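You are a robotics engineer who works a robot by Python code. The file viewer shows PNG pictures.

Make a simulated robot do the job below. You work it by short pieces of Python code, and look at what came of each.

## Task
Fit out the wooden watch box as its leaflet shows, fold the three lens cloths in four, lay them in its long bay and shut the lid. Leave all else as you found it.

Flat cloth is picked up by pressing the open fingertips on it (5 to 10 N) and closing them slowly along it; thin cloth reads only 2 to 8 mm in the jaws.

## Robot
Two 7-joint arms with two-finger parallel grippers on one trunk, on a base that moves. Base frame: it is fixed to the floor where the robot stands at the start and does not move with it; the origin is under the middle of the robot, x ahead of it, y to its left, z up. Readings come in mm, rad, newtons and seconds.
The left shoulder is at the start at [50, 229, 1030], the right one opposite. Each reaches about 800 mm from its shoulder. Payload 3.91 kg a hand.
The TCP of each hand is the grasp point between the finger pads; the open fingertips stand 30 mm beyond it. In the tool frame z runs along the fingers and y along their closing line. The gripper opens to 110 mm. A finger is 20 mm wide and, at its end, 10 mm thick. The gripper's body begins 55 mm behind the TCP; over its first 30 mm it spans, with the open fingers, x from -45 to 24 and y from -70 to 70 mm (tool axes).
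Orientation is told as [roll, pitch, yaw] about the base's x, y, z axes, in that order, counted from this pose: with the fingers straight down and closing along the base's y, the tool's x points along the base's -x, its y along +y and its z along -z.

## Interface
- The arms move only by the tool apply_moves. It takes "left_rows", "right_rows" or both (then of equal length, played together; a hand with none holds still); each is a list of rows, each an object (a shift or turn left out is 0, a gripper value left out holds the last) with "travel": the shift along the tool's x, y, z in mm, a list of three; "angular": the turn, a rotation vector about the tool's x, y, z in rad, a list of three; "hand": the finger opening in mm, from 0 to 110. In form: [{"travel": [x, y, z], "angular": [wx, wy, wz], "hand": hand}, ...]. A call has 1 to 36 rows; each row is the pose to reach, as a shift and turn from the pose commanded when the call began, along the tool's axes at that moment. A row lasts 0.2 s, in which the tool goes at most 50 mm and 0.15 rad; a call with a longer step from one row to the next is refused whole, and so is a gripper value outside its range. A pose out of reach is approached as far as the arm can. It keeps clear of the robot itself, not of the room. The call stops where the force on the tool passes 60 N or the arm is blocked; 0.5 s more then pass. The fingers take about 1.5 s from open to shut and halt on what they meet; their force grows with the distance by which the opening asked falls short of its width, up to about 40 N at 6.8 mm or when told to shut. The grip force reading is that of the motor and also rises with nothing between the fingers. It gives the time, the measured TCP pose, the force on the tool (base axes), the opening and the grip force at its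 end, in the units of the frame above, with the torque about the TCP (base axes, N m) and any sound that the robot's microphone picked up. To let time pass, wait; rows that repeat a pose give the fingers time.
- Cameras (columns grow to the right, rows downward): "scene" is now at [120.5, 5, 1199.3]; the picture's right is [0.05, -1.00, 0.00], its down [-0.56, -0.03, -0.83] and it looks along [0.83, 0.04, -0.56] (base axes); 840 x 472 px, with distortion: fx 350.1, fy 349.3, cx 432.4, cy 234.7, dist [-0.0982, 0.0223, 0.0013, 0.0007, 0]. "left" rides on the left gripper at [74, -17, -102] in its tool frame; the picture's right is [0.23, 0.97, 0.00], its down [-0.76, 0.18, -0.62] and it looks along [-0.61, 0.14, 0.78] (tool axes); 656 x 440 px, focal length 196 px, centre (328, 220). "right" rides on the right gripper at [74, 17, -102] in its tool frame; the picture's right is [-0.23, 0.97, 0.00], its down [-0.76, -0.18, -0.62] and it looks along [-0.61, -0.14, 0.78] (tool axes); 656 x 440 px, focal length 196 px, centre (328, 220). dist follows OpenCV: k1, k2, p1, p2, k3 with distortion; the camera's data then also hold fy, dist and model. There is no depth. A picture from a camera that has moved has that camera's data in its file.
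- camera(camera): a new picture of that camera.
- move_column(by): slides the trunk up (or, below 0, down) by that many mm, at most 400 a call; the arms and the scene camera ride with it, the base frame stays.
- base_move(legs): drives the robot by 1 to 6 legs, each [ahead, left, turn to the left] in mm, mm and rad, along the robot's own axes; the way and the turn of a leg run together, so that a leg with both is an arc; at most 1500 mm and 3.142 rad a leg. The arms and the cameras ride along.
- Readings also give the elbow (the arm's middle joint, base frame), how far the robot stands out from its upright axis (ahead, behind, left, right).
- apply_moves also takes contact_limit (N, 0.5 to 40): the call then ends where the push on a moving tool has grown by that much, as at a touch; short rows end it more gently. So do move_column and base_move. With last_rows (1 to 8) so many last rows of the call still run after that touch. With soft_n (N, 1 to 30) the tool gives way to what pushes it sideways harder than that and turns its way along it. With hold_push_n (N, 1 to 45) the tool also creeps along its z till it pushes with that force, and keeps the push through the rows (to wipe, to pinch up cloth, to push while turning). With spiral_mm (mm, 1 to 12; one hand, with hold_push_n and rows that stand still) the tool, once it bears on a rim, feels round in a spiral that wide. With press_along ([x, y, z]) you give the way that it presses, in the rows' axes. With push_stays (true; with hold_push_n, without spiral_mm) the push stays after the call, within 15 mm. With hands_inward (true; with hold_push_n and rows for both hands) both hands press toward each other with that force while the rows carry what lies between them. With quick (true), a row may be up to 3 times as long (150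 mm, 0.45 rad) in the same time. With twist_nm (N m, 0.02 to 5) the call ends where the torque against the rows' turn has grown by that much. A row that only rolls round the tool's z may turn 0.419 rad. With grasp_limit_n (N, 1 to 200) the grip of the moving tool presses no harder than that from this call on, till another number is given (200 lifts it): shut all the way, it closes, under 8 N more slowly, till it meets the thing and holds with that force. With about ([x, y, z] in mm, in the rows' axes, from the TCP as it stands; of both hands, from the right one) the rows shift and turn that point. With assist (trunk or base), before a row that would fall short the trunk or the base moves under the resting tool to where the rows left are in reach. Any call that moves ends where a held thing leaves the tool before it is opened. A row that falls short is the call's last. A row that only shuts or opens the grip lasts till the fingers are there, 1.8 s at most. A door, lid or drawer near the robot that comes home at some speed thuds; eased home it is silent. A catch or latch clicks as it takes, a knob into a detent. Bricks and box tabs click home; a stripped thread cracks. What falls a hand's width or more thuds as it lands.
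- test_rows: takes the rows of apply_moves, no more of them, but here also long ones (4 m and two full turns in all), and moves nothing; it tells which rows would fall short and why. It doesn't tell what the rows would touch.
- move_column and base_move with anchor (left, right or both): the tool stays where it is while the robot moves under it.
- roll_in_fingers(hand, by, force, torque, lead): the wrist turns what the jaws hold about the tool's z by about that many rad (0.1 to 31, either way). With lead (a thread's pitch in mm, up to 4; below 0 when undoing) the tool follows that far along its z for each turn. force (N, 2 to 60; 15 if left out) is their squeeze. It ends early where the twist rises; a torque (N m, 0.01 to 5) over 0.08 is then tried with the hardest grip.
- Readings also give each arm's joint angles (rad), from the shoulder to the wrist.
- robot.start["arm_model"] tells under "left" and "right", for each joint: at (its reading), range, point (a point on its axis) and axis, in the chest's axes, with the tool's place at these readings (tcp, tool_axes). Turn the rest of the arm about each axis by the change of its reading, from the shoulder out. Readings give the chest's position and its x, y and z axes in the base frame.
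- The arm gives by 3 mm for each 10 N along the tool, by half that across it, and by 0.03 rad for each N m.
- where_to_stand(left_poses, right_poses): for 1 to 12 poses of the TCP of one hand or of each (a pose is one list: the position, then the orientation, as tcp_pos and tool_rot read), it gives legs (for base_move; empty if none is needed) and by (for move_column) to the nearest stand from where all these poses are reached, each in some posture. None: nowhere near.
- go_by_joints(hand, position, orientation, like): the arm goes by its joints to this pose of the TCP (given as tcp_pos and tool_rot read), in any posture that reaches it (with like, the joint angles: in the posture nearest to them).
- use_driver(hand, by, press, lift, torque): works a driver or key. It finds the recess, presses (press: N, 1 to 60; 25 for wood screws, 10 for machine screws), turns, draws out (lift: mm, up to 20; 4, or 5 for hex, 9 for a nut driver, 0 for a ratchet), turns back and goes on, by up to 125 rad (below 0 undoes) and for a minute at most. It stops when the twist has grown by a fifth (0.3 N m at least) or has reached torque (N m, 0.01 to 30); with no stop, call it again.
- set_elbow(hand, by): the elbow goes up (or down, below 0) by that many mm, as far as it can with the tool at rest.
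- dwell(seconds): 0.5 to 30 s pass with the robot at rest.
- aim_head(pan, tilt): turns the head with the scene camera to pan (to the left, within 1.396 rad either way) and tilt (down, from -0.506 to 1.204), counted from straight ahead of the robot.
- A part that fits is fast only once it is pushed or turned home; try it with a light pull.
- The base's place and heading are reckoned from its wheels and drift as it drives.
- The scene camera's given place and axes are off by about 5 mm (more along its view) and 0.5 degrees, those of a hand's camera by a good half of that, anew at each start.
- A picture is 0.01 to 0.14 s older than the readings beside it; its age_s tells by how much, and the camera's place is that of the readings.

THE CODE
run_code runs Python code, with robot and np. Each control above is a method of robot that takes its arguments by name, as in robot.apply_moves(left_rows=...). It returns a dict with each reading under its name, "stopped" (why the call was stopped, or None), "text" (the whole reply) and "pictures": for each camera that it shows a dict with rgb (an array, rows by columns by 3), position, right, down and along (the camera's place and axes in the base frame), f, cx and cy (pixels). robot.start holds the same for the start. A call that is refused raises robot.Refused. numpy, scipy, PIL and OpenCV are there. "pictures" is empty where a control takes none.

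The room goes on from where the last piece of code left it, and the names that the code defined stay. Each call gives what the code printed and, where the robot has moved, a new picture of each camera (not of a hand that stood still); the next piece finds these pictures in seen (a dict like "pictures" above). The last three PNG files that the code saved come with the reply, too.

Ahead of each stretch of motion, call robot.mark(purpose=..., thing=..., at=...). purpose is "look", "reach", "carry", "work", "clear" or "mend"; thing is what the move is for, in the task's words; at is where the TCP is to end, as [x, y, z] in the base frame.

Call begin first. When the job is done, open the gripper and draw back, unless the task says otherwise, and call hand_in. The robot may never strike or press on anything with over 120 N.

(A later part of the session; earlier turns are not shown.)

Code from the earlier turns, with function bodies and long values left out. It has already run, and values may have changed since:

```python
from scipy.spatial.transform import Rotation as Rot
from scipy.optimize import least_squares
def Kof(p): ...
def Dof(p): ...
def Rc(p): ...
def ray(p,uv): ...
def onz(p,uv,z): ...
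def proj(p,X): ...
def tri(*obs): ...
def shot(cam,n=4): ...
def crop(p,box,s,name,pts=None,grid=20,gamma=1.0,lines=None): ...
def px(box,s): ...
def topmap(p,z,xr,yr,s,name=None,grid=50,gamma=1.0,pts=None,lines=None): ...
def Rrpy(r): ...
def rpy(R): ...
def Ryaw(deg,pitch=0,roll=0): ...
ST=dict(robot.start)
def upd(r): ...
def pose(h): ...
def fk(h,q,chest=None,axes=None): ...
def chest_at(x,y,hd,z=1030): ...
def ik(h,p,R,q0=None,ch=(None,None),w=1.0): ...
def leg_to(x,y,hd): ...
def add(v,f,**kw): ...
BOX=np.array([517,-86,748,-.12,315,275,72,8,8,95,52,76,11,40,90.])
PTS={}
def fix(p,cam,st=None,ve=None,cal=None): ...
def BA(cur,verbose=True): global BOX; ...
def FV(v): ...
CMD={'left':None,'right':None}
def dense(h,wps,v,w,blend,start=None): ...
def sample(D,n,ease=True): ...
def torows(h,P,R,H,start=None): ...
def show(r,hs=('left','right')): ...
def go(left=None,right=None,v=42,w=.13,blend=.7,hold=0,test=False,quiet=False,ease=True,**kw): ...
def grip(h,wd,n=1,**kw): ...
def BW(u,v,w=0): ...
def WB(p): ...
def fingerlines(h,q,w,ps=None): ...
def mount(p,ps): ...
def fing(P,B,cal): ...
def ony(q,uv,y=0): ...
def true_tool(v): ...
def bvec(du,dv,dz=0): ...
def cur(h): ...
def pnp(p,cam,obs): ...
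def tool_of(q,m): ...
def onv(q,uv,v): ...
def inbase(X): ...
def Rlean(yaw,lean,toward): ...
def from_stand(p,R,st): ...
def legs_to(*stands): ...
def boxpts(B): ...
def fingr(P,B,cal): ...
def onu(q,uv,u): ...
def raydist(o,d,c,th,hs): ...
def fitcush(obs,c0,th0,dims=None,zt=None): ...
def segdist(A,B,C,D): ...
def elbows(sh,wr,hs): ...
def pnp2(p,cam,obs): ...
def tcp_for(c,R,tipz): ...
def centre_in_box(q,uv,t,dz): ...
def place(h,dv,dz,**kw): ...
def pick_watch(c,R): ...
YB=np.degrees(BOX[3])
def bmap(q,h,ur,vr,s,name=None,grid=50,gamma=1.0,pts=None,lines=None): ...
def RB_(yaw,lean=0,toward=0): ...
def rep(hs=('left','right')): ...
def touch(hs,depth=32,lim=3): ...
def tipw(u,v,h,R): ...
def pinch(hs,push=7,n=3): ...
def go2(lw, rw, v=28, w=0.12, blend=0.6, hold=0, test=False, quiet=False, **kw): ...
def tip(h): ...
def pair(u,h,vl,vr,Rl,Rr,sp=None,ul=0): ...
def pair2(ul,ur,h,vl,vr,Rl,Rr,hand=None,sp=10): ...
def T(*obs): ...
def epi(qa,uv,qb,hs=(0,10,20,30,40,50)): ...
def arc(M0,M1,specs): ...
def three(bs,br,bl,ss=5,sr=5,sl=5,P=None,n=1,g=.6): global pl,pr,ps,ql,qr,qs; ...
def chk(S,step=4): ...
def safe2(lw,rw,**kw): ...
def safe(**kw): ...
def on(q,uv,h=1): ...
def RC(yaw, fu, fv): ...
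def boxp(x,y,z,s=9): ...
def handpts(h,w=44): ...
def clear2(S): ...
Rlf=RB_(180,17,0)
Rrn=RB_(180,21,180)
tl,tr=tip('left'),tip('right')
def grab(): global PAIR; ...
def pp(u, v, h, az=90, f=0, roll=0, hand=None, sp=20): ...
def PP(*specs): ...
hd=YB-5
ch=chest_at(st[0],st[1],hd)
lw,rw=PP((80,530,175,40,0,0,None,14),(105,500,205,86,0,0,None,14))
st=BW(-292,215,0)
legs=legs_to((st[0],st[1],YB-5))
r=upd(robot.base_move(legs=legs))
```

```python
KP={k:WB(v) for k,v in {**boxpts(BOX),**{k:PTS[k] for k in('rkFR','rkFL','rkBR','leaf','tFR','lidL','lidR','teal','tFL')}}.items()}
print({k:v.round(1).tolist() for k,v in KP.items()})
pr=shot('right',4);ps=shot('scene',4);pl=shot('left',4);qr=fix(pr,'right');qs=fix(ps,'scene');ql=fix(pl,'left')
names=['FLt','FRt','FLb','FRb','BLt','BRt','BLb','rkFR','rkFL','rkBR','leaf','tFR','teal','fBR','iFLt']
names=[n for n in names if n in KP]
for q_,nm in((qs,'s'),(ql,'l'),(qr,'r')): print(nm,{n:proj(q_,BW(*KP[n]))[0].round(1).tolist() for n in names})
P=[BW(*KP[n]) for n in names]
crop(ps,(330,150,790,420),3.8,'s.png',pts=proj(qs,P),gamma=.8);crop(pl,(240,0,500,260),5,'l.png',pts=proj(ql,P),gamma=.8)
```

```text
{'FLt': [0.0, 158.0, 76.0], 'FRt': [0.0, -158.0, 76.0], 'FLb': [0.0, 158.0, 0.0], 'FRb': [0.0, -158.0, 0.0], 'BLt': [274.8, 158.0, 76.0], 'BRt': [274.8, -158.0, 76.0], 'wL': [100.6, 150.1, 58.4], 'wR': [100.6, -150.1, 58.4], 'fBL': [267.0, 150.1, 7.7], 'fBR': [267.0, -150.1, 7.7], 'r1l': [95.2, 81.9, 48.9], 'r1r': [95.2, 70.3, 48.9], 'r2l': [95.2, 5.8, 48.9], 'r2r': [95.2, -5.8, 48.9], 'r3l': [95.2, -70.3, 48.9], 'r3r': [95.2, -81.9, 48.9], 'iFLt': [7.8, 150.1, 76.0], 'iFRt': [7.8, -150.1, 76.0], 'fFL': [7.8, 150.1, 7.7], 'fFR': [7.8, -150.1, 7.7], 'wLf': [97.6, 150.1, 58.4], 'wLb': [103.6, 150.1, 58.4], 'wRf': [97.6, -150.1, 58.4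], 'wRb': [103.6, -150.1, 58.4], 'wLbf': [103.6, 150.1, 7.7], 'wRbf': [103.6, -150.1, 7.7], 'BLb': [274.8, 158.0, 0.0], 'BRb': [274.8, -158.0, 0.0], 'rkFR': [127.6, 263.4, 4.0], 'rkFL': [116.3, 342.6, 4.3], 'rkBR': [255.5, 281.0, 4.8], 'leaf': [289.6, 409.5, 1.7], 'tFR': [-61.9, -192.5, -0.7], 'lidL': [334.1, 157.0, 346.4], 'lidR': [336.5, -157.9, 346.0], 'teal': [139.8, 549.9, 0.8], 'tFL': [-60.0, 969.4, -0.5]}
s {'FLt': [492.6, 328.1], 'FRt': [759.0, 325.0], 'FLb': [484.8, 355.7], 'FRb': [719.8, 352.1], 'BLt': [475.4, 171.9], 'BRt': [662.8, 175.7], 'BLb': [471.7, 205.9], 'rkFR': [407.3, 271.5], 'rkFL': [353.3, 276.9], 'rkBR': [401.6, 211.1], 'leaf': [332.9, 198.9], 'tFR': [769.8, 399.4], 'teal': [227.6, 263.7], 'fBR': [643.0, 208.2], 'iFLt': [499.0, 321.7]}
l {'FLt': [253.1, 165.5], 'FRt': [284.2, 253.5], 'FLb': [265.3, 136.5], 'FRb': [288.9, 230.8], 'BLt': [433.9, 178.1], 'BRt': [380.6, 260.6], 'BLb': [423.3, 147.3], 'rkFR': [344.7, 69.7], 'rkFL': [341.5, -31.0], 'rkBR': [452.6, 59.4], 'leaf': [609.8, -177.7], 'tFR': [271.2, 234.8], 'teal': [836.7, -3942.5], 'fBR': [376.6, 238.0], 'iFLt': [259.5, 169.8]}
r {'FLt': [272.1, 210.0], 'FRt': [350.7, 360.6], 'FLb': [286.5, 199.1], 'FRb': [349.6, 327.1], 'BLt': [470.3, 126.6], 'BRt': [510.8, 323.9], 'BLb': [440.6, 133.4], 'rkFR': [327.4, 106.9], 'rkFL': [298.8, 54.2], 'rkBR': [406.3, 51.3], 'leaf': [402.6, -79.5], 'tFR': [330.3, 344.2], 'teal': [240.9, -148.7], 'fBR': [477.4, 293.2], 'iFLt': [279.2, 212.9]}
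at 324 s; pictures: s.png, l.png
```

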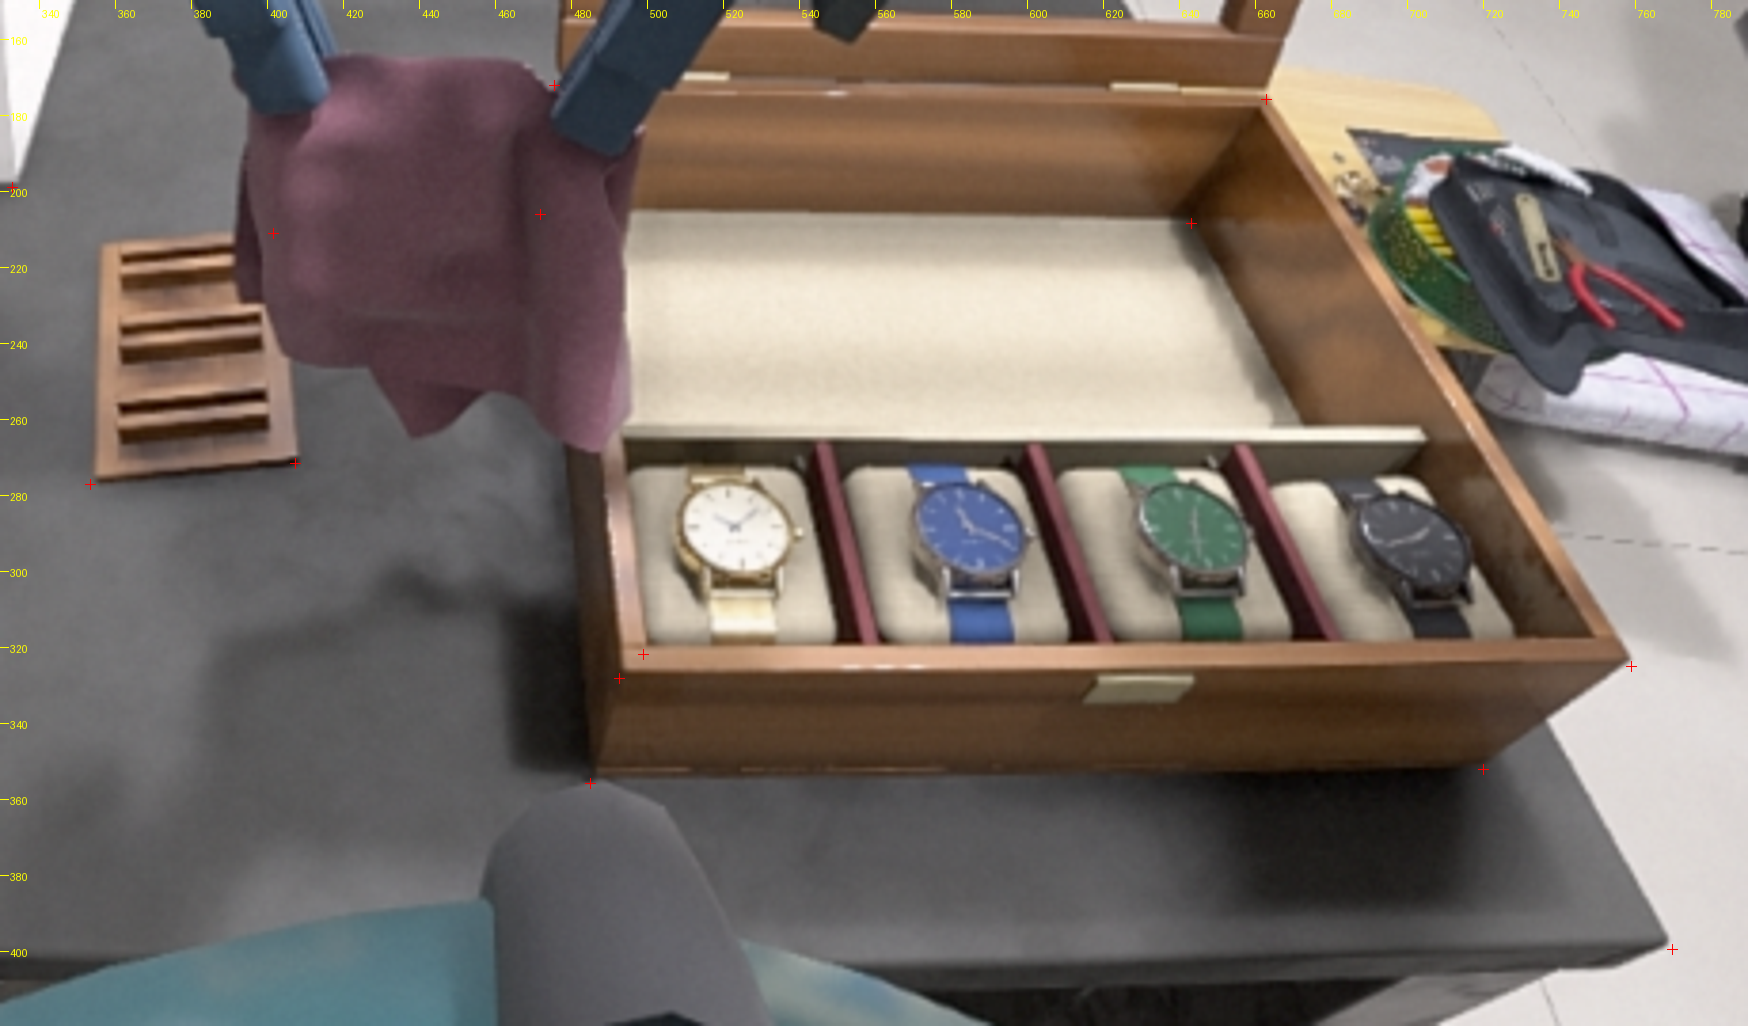

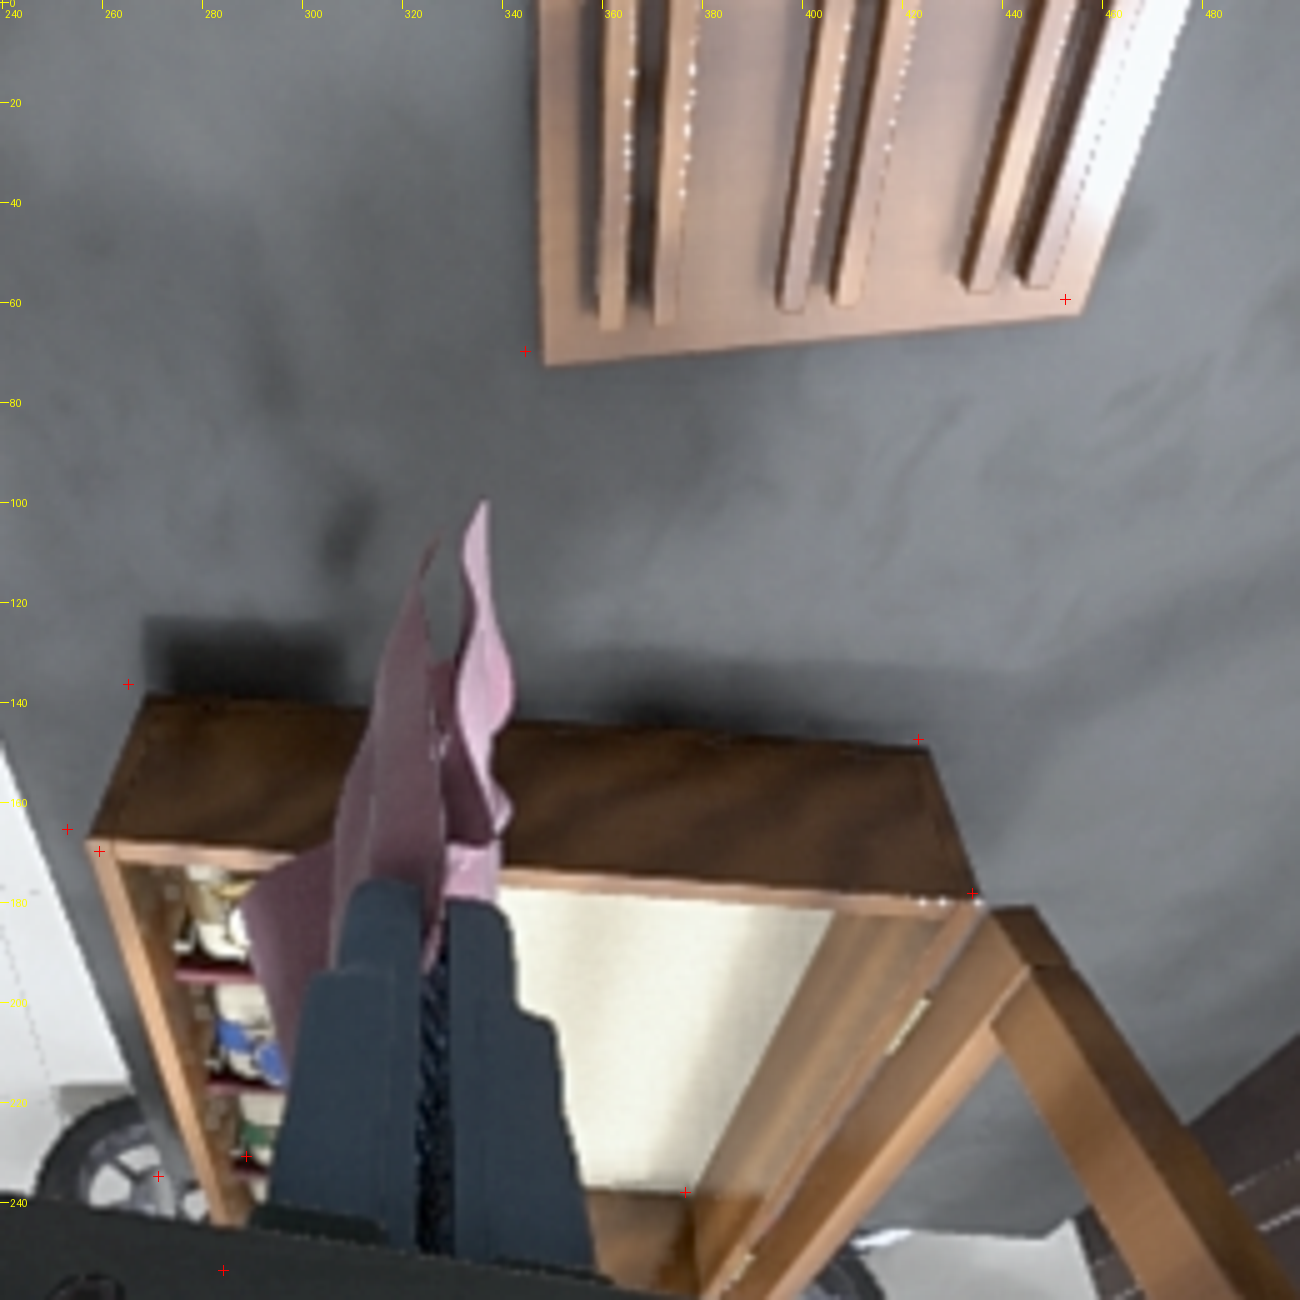

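```python
def reloc(obs):
    global BOX,YB
    B0=BOX.copy()
    def f(x):
        global BOX
        BOX=B0.copy();BOX[0]+=x[0];BOX[1]+=x[1];BOX[3]+=x[2]/1000
        return np.concatenate([proj(q,BW(*KP[k]))[0]-np.array(uv) for q,k,uv in obs])
    s=least_squares(f,np.zeros(3),loss='soft_l1');e=f(s.x);YB=np.degrees(BOX[3]);print(s.x.round(1),'rms',np.sqrt((e**2).mean()).round(2),BOX[:4].round(3),YB)
fs=px((330,150),3.8);fl=px((240,0),5)
reloc([(qs,'FLt',fs(624,672)),(qs,'FRt',fs(1630,657)),(qs,'FLb',fs(597,778)),(qs,'FRb',fs(1477,764)),(qs,'BRt',fs(1268,93)),(qs,'rkFR',fs(298,458)),(qs,'rkFL',fs(95,477)),(qs,'tFR',fs(1669,941)),(qs,'fBR',fs(1190,218)),
 (ql,'FLt',fl(86,839)),(ql,'FLb',fl(147,695)),(ql,'BLb',fl(929,748)),(ql,'BLt',fl(982,901)),(ql,'rkFR',fl(544,366)),(ql,'rkBR',fl(1082,314))])
rep();print(tip('left'),tip('right'))
Rr=RB_(262,0,90);Rl=RB_(262,60,82)
def tilt(a,M,d=83,az=82):
    D=d/2*np.array([np.cos(np.radians(az))*np.cos(np.radians(a)),np.sin(np.radians(az))*np.cos(np.radians(a)),-np.sin(np.radians(a))]);return np.array(M)+D,np.array(M)-D
lw=[];rw=[]
for a,M,ll,lr in[(28,(105,205,225),38,-11),(56,(105,200,245),60,0)]:
    A,B=tilt(a,M);R1=RB_(261,ll,81);R2=RB_(260,lr,81);lw.append((tipw(*A,R1),R1));rw.append((tipw(*B,R2),R2))
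S=go2(lw,rw,v=14,w=.09,test=True);chk(S);print(clear2(S))
```

```text
[ 3.4 -2.2 -2.1] rms 0.76 [519.724 -83.57  748.924  -0.143] -8.172673600629365
left box [112.3 262.8 229.3] yaw 259.5 w 2.2 F [-0.8, -1.8, 0.1] el [ -1. 590. 438.]
right box [ 96.5 161.1 230.3] yaw 259.3 w 1.8 F [-0.1, 2.1, 0.2] el [ -20. -185.  371.]
[110.688 254.013 200.634] [ 98.422 171.557 202.22 ]
10 rows; every row is in reach
left 0 [111. 252. 201.] [ 2.23  0.65 -1.96  1.9  -0.87  1.16  2.54] 0.0 [ -2. 599. 432.]
left 4 [110. 240. 206.] [ 2.09  0.84 -1.89  1.96 -0.78  0.96  2.4 ] 0.0 [-10. 643. 385.]
left 8 [108. 224. 210.] [ 1.87  0.95 -1.78  1.99 -0.62  0.79  2.17] 0.0 [-16. 667. 334.]
left -1 [108. 223. 211.] [ 1.85  0.96 -1.77  1.99 -0.6   0.77  2.14] 0.0 [-16. 669. 328.]
right 0 [ 99. 171. 208.] [ 1.93  0.55 -1.54  1.89 -1.18  1.34 -0.11] 0.0 [ -19. -180.  376.]
right 4 [100. 170. 246.] [ 2.03  0.43 -1.53  1.73 -1.09  1.54 -0.13] 0.0 [ -13. -145.  410.]
right 8 [102. 176. 276.] [ 2.11  0.28 -1.55  1.56 -1.04  1.72 -0.15] 0.0 [  -9. -101.  437.]
right -1 [102. 177. 279.] [ 2.12  0.26 -1.55  1.54 -1.04  1.74 -0.15] 0.0 [ -9. -96. 440.]
sep [82, 81, 81, 82, 82, 81, 80, 81, 82, 83]
[30, 37, 44, 51, 58, 64, 64, 65, 67, 68]
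at 324 s; pictures: scene
```

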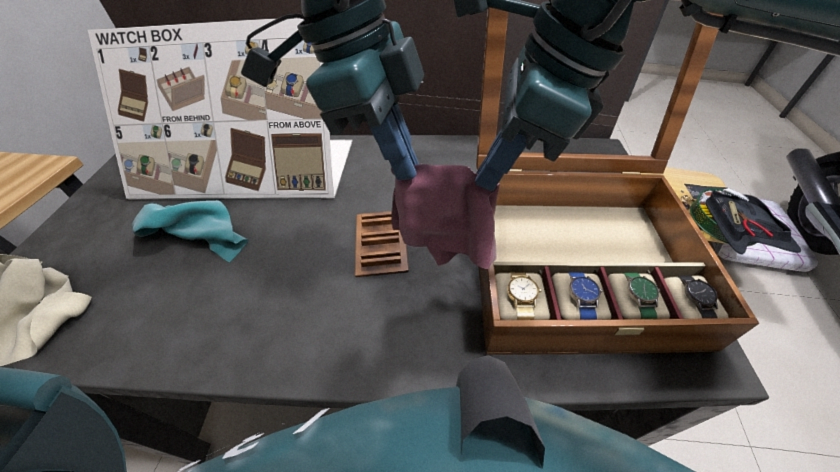

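```python
lw=[];rw=[]
for a,M,ll,lr in[(28,(105,218,222),38,-11),(56,(105,222,240),60,0)]:
    A,B=tilt(a,M,80);R1=RB_(261,ll,81);R2=RB_(260,lr,81);lw.append((tipw(*A,R1),R1));rw.append((tipw(*B,R2),R2))
robot.mark(purpose='mend',thing='pink lens cloth',at=[float(x) for x in rw[-1][0]])
r=safe2(lw,rw,v=14,w=.09,hold=1);rep()
three((340,50,580,300),(240,40,420,220),(240,60,420,250),5,5,5)
```

```text
t 326.9 stopped: None
  left [668.9, 167.1, 971.9] [   0.3  -60.2 -107.4] F [-1.1, -0.3, 2.7] T [-0.05, -0.06, 0.18] w 2.2 g 16.1 q [ 1.84  1.03 -1.76  2.   -0.58  0.82  2.09] el [587.0, 594.9, 1071.0]
  right [649.2, 99.4, 1051.6] [  -0.1    0.  -108.2] F [0.0, 1.4, -2.4] T [-0.11, 0.02, -0.05] w 1.8 g 39.9 q [ 2.11  0.2  -1.55  1.5  -1.04  1.72 -0.13] el [506.0, -160.1, 1186.9]
   ["left joints allow a turn about the tool's z of: [5.585, -1.571]", "right joints allow a turn about the tool's z of: [3.84, -2.967]", 'stops so far: 1']
left box [112.  269.3 223. ] yaw 260.8 w 2.2 F [-1.1, -0.3, 2.7] el [-30. 681. 322.]
right box [102.2 199.5 302.7] yaw 260.0 w 1.8 F [0.0, 1.4, -2.4] el [ -3. -78. 438.]
at 327 s; pictures: scene, right, left, s.png, r.png, l.png
```

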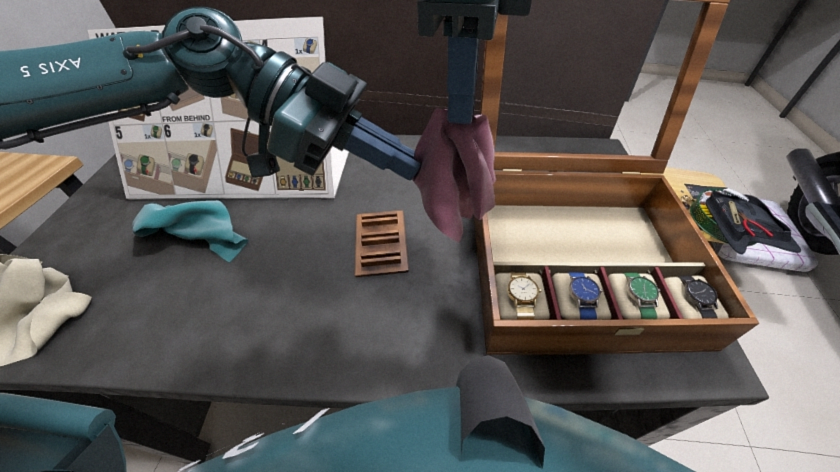

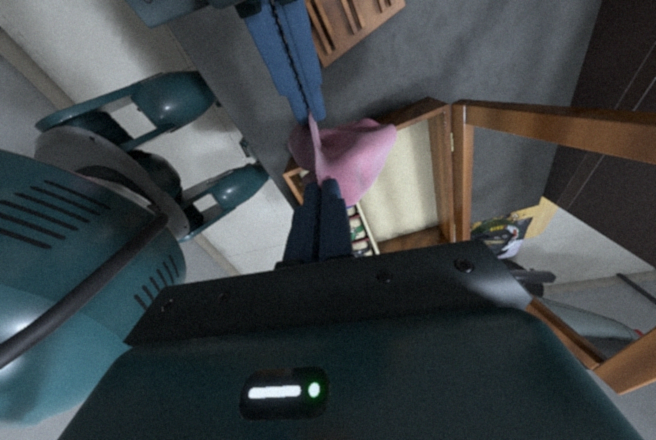

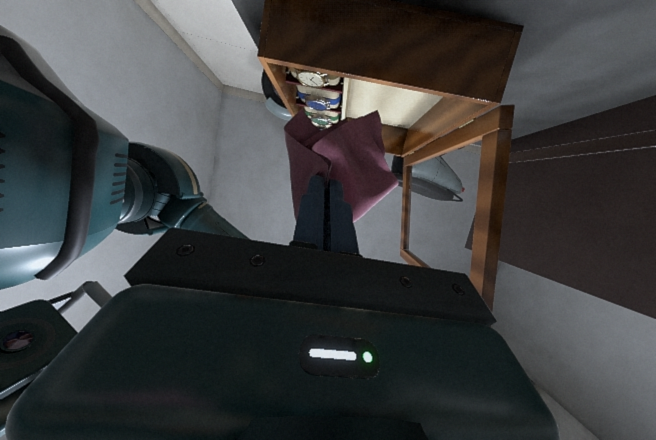

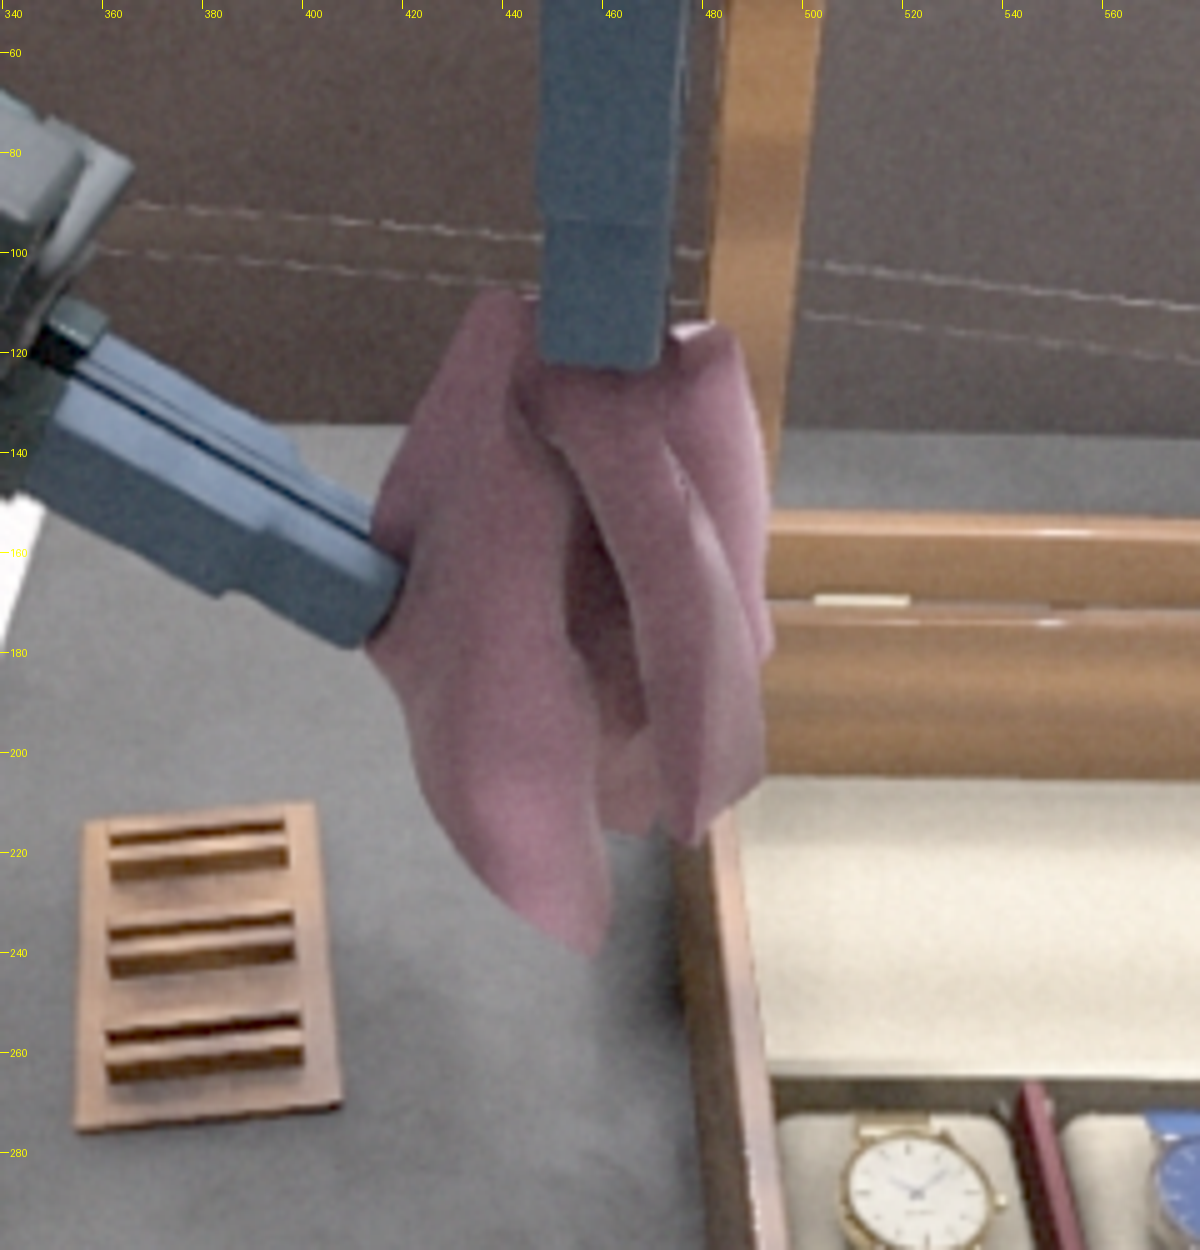

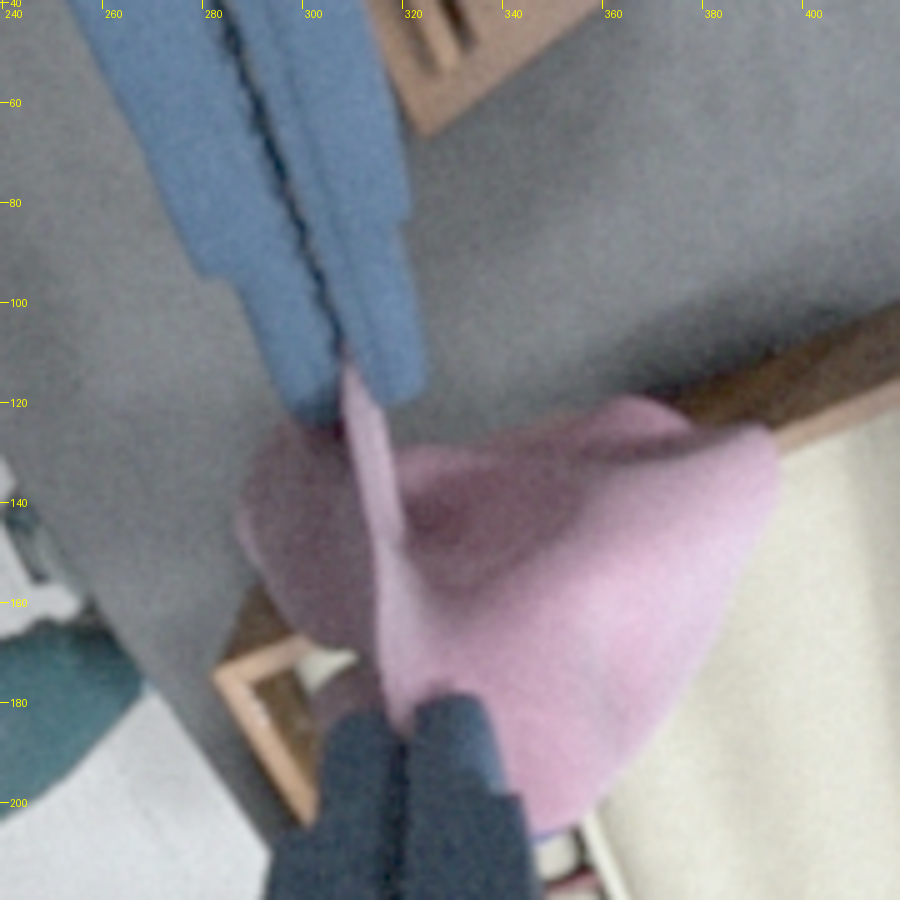

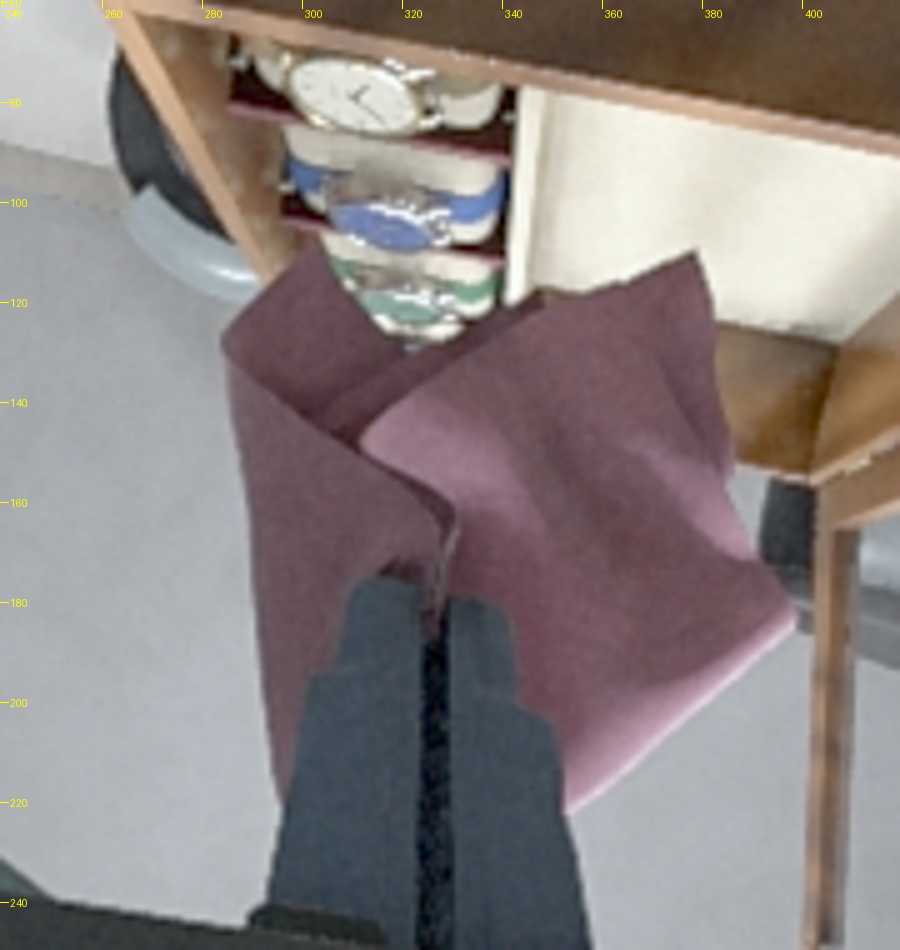

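```python
p,R=cur('left')
r=go(left=[(p+R@[0,0,-0.5],R,34,3)],hold=2);rep()
three((380,80,540,270),(240,80,420,220),(250,80,420,250),6,6,6)
```

```text
t 329.4 stopped: None
  left [668.8, 167.1, 970.9] [   0.1  -60.1 -107.3] F [-0.6, 0.1, 0.1] T [0.0, -0.02, 0.13] w 34.1 g 0.1 q [ 1.83  1.03 -1.77  2.   -0.58  0.82  2.09] el [587.0, 594.9, 1071.0]
   ["left joints allow a turn about the tool's z of: [5.585, -1.571]", 'stops so far: 1']
left box [111.9 269.3 222. ] yaw 260.9 w 34.1 F [-0.6, 0.1, 0.1] el [-30. 681. 322.]
right box [102.  199.5 303.2] yaw 259.9 w 1.8 F [-0.1, 0.4, -0.2] el [ -3. -78. 438.]
at 329 s; pictures: scene, left, s.png, r.png, l.png
```

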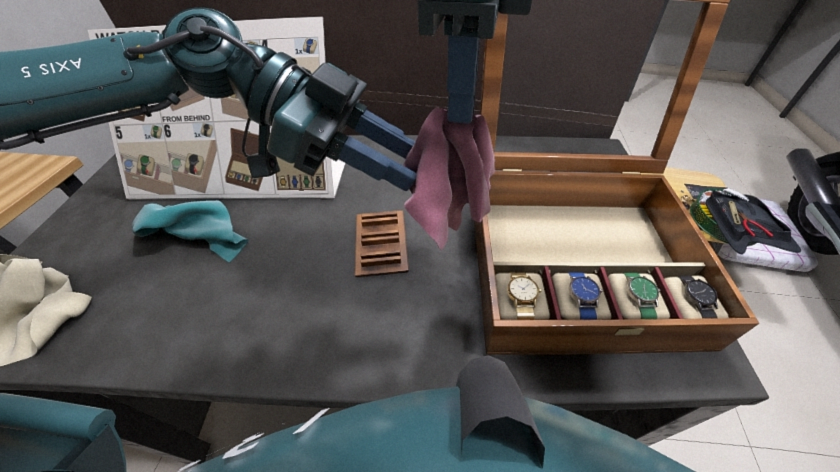

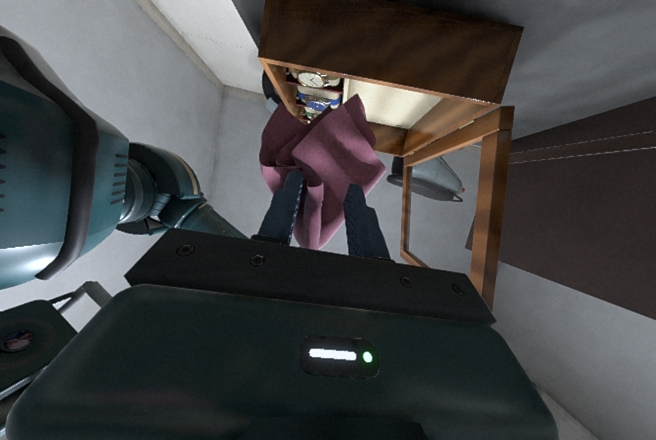

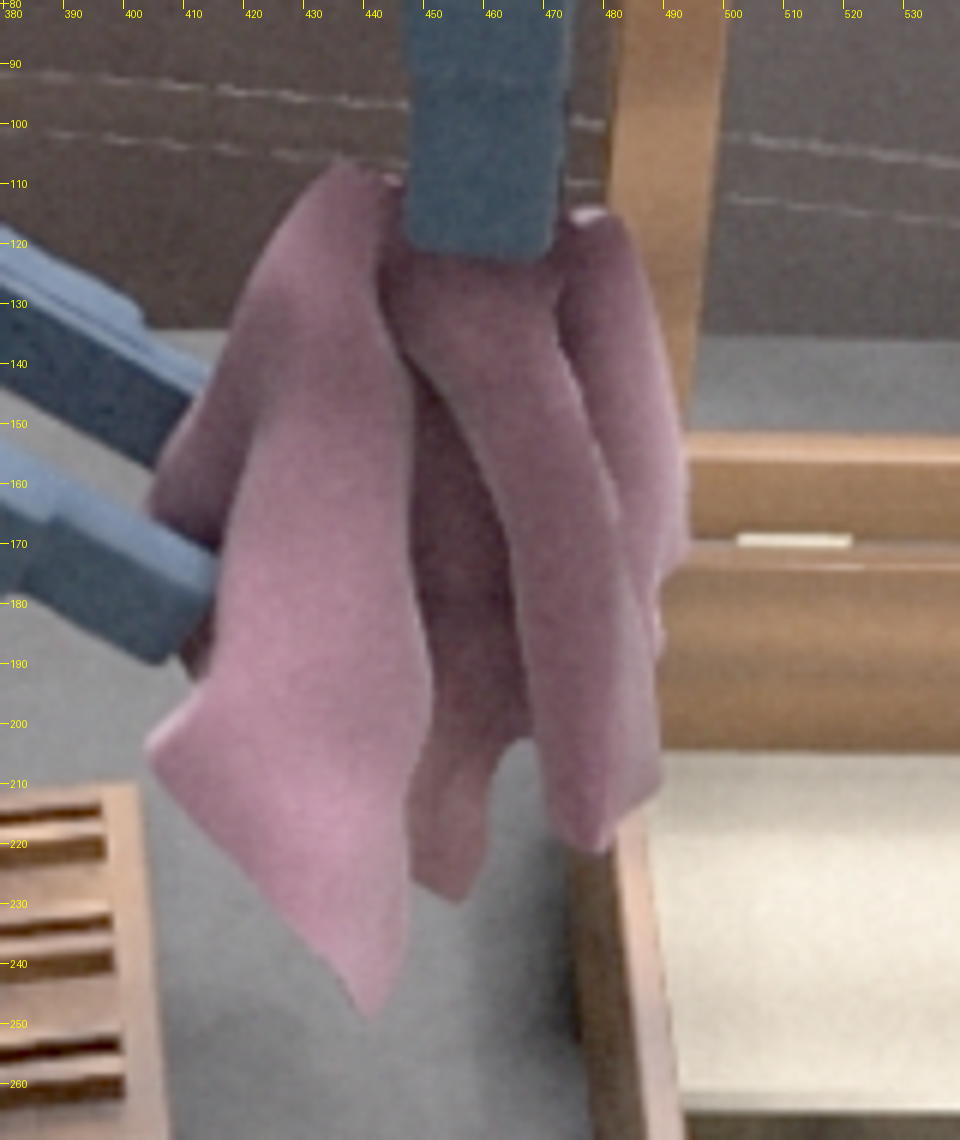

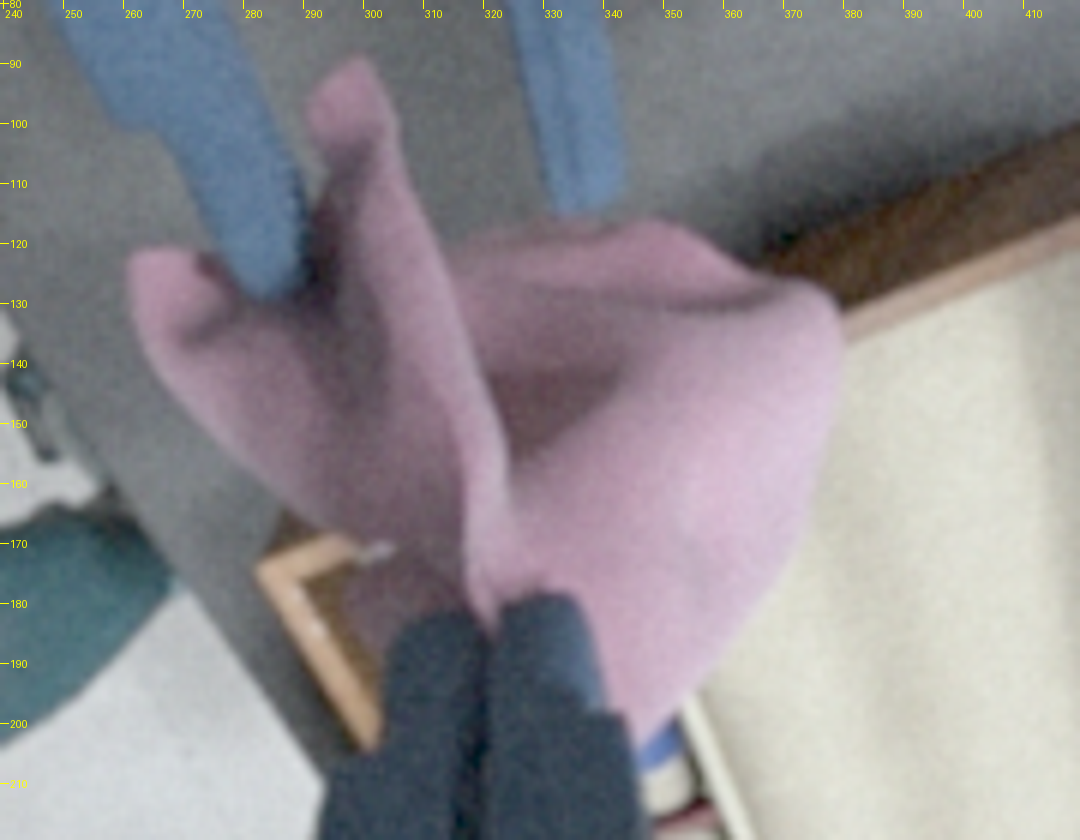

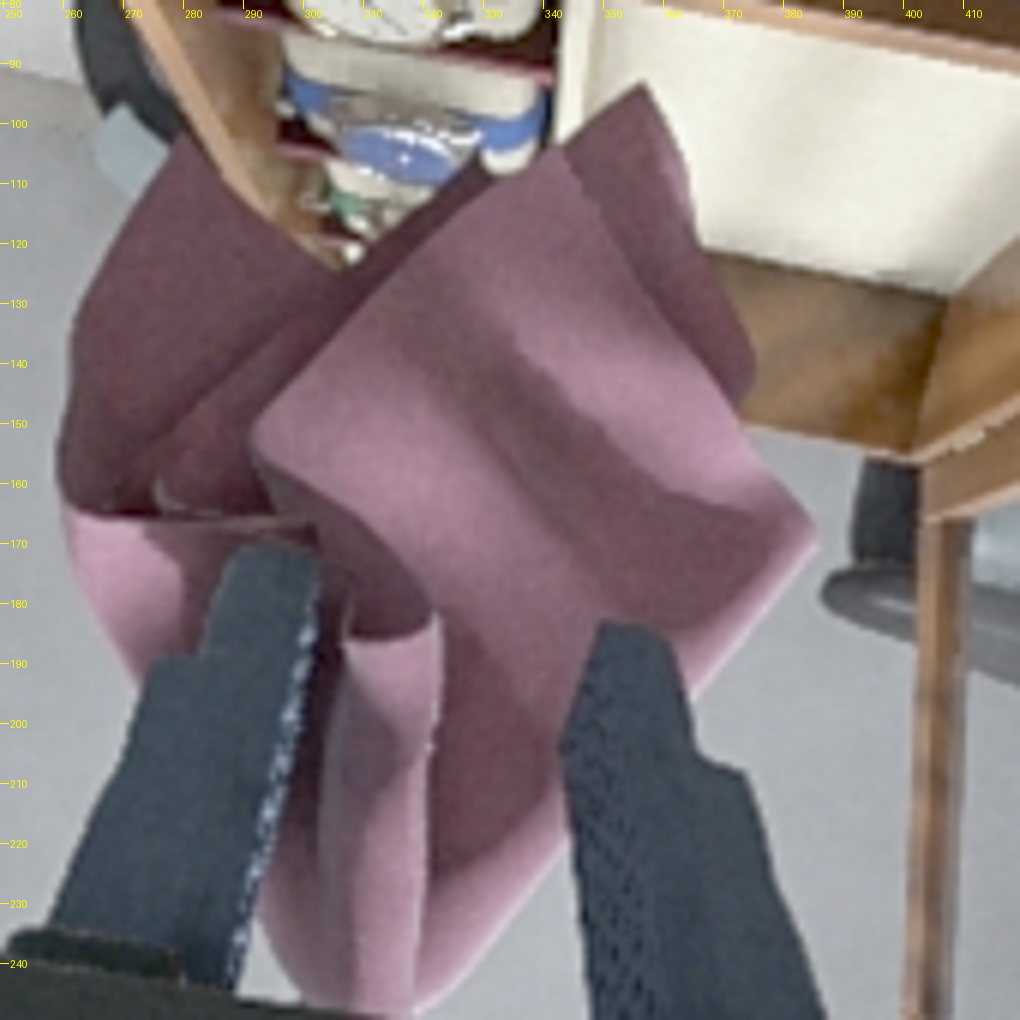

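```python
rep()
three((380,150,500,270),None,(245,80,400,200),8,6,7)
G=tip('right');print('grip',G)
for n,obs in[('corner',[(qs,(441,249)),(ql,(279,101))]),('loose edge',[(qs,(404,204)),(ql,(260,165))]),('loose edge mid',[(qs,(423,227)),(ql,(261,133))]),('inner corner',[(qs,(456,230)),(ql,(329,105))]),('fold1 end',[(qs,(479,221)),(ql,(306,125))])]:
    X,e=T(*obs);print(n,X,e,(X-G).round())
```

```text
left box [111.9 269.3 222. ] yaw 260.9 w 34.1 F [-0.6, 0.1, 0.1] el [-30. 681. 322.]
right box [102.  199.5 303.2] yaw 259.9 w 1.8 F [-0.1, 0.4, -0.2] el [ -3. -78. 438.]
grip [101.904 199.558 273.176]
corner [ 55.  217.  141.1] [0.6 0.6] [ -47.   17. -132.]
loose edge [ 61.6 253.5 199.7] [0.3 0.3] [-40.  54. -73.]
loose edge mid [ 52.9 236.1 175.2] [1.1 1.1] [-49.  37. -98.]
inner corner [ 95.2 199.1 128.7] [1.3 1.3] [  -7.   -0. -144.]
fold1 end [ 78.6 178.4 150.3] [6.8 6.8] [ -23.  -21. -123.]
at 329 s; pictures: s.png, l.png
```

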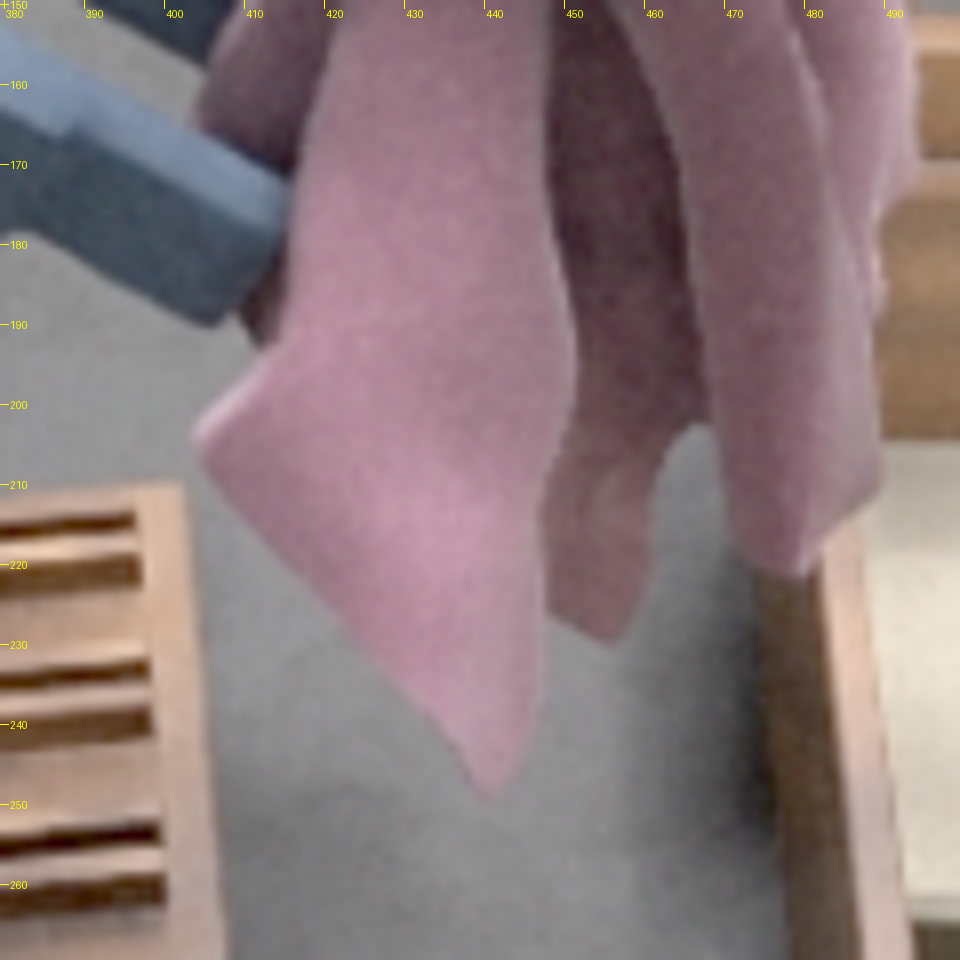

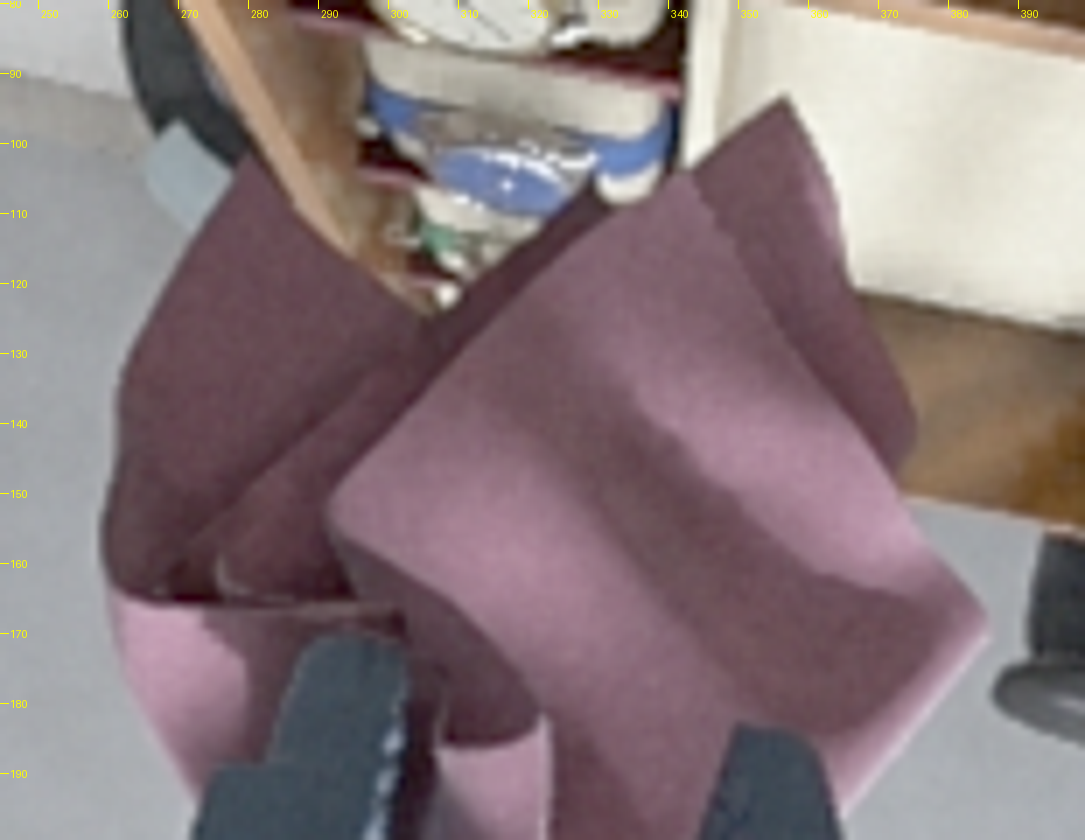

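```python
Rr=RB_(245,10,-100);Rl=RB_(272,100,92)
Gt=np.array([112,345,360.]);a=np.radians(-15);off=np.array([-47*np.cos(a)-17*np.sin(a),-47*np.sin(a)+17*np.cos(a),-132])
Cw=BW(*(Gt+off));print(Gt+off)
p,R=cur('left');pr0,Rr0=cur('right')
lw=[(p+R@[0,0,-38],RB_(263,64,83),36,14),(Cw+[0,0,11]-Rl[:,2]*(30+42),Rl,40,22)]
rw=[(pr0+[0,0,4],Rr0),(tipw(*Gt,Rr),Rr)]
S=go2(lw,rw,v=20,w=.1,test=True);chk(S);print(clear2(S))
```

```text
[ 71.001 373.585 228.   ]
12 rows; every row is in reach
left 0 [109. 251. 211.] [ 1.83  1.05 -1.76  2.   -0.57  0.83  2.08] 0.0 [-35. 686. 321.]
left 4 [105. 304. 229.] [ 1.74  1.28 -1.71  2.04 -0.37  0.86  1.86] 0.0 [-92. 723. 296.]
left 8 [ 82. 375. 231.] [ 1.63  1.55 -1.8   2.07  0.02  0.98  1.38] 0.0 [-171.  748.  277.]
left -1 [ 70. 415. 232.] [ 1.59  1.65 -1.88  2.04  0.2   1.12  1.18] 0.0 [-202.  752.  273.]
right 0 [102. 200. 274.] [ 2.11  0.19 -1.55  1.5  -1.05  1.72 -0.13] 0.0 [ -3. -76. 438.]
right 4 [104. 231. 295.] [ 2.14  0.11 -1.53  1.39 -1.02  1.73 -0.08] 0.0 [ -3. -50. 447.]
right 8 [109. 304. 337.] [ 2.2  -0.11 -1.49  1.08 -0.98  1.73  0.  ] 0.0 [-12.  17. 461.]
right -1 [112. 345. 360.] [ 2.24 -0.25 -1.48  0.85 -0.96  1.75  0.02] 0.0 [-25.  60. 465.]
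sep [81, 84, 89, 94, 99, 105, 113, 121, 130, 140, 148, 152]
[65, 68, 72, 77, 83, 90, 96, 104, 113, 122, 130, 134]
at 329 s; pictures: scene
```

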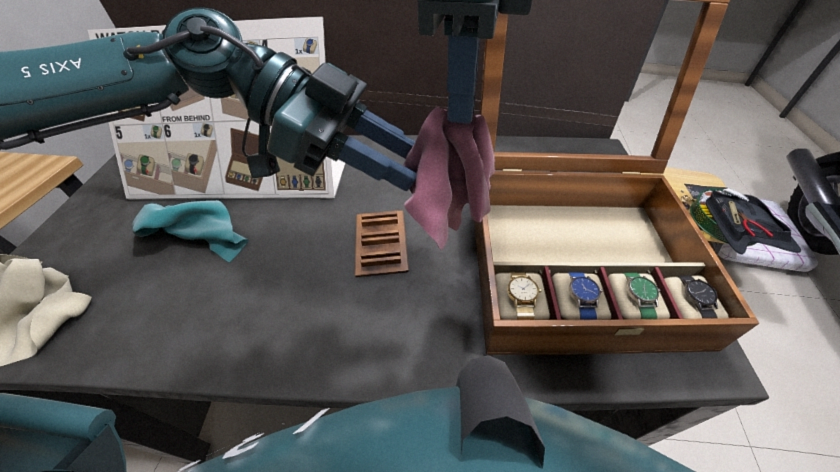

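```python
robot.mark(purpose='mend',thing='pink lens cloth',at=[float(x) for x in Cw])
r=safe2(lw,rw,v=17,w=.1,hold=3);rep()
c=proj(fix(shot('scene',1),'scene'),Cw)[0].astype(int)
three((int(c[0])-80,max(0,int(c[1])-130),int(c[0])+90,int(c[1])+50),None,(250,90,410,260),6,6,6,P=Cw)
```

```text
t 332.5 stopped: None
  left [650.8, 345.8, 975.8] [178.9 -79.9  85.2] F [-1.4, 0.1, 0.6] T [0.08, 0.06, 0.29] w 40.0 g 0.1 q [ 1.42  1.65 -1.72  2.04  0.22  1.12  1.16] el [428.0, 689.1, 1025.9]
  right [677.5, 236.0, 1138.8] [  -2.9    9.7 -123.5] F [-0.2, 0.4, -0.3] T [-0.04, -0.01, -0.02] w 1.8 g 39.8 q [ 2.23 -0.24 -1.46  0.86 -0.97  1.75  0.03] el [505.1, -21.9, 1212.0]
   ["left joints allow a turn about the tool's z of: [4.189, -1.745]", "right joints allow a turn about the tool's z of: [3.142, -2.967]", 'stops so far: 1']
left box [ 68.7 443.6 226.9] yaw 93.4 w 40.0 F [-1.4, 0.1, 0.6] el [-201.  752.  277.]
right box [110.7 338.8 389.9] yaw 244.6 w 1.8 F [-0.2, 0.4, -0.3] el [-23.  59. 463.]
at 333 s; pictures: scene, right, left, s.png, l.png
```

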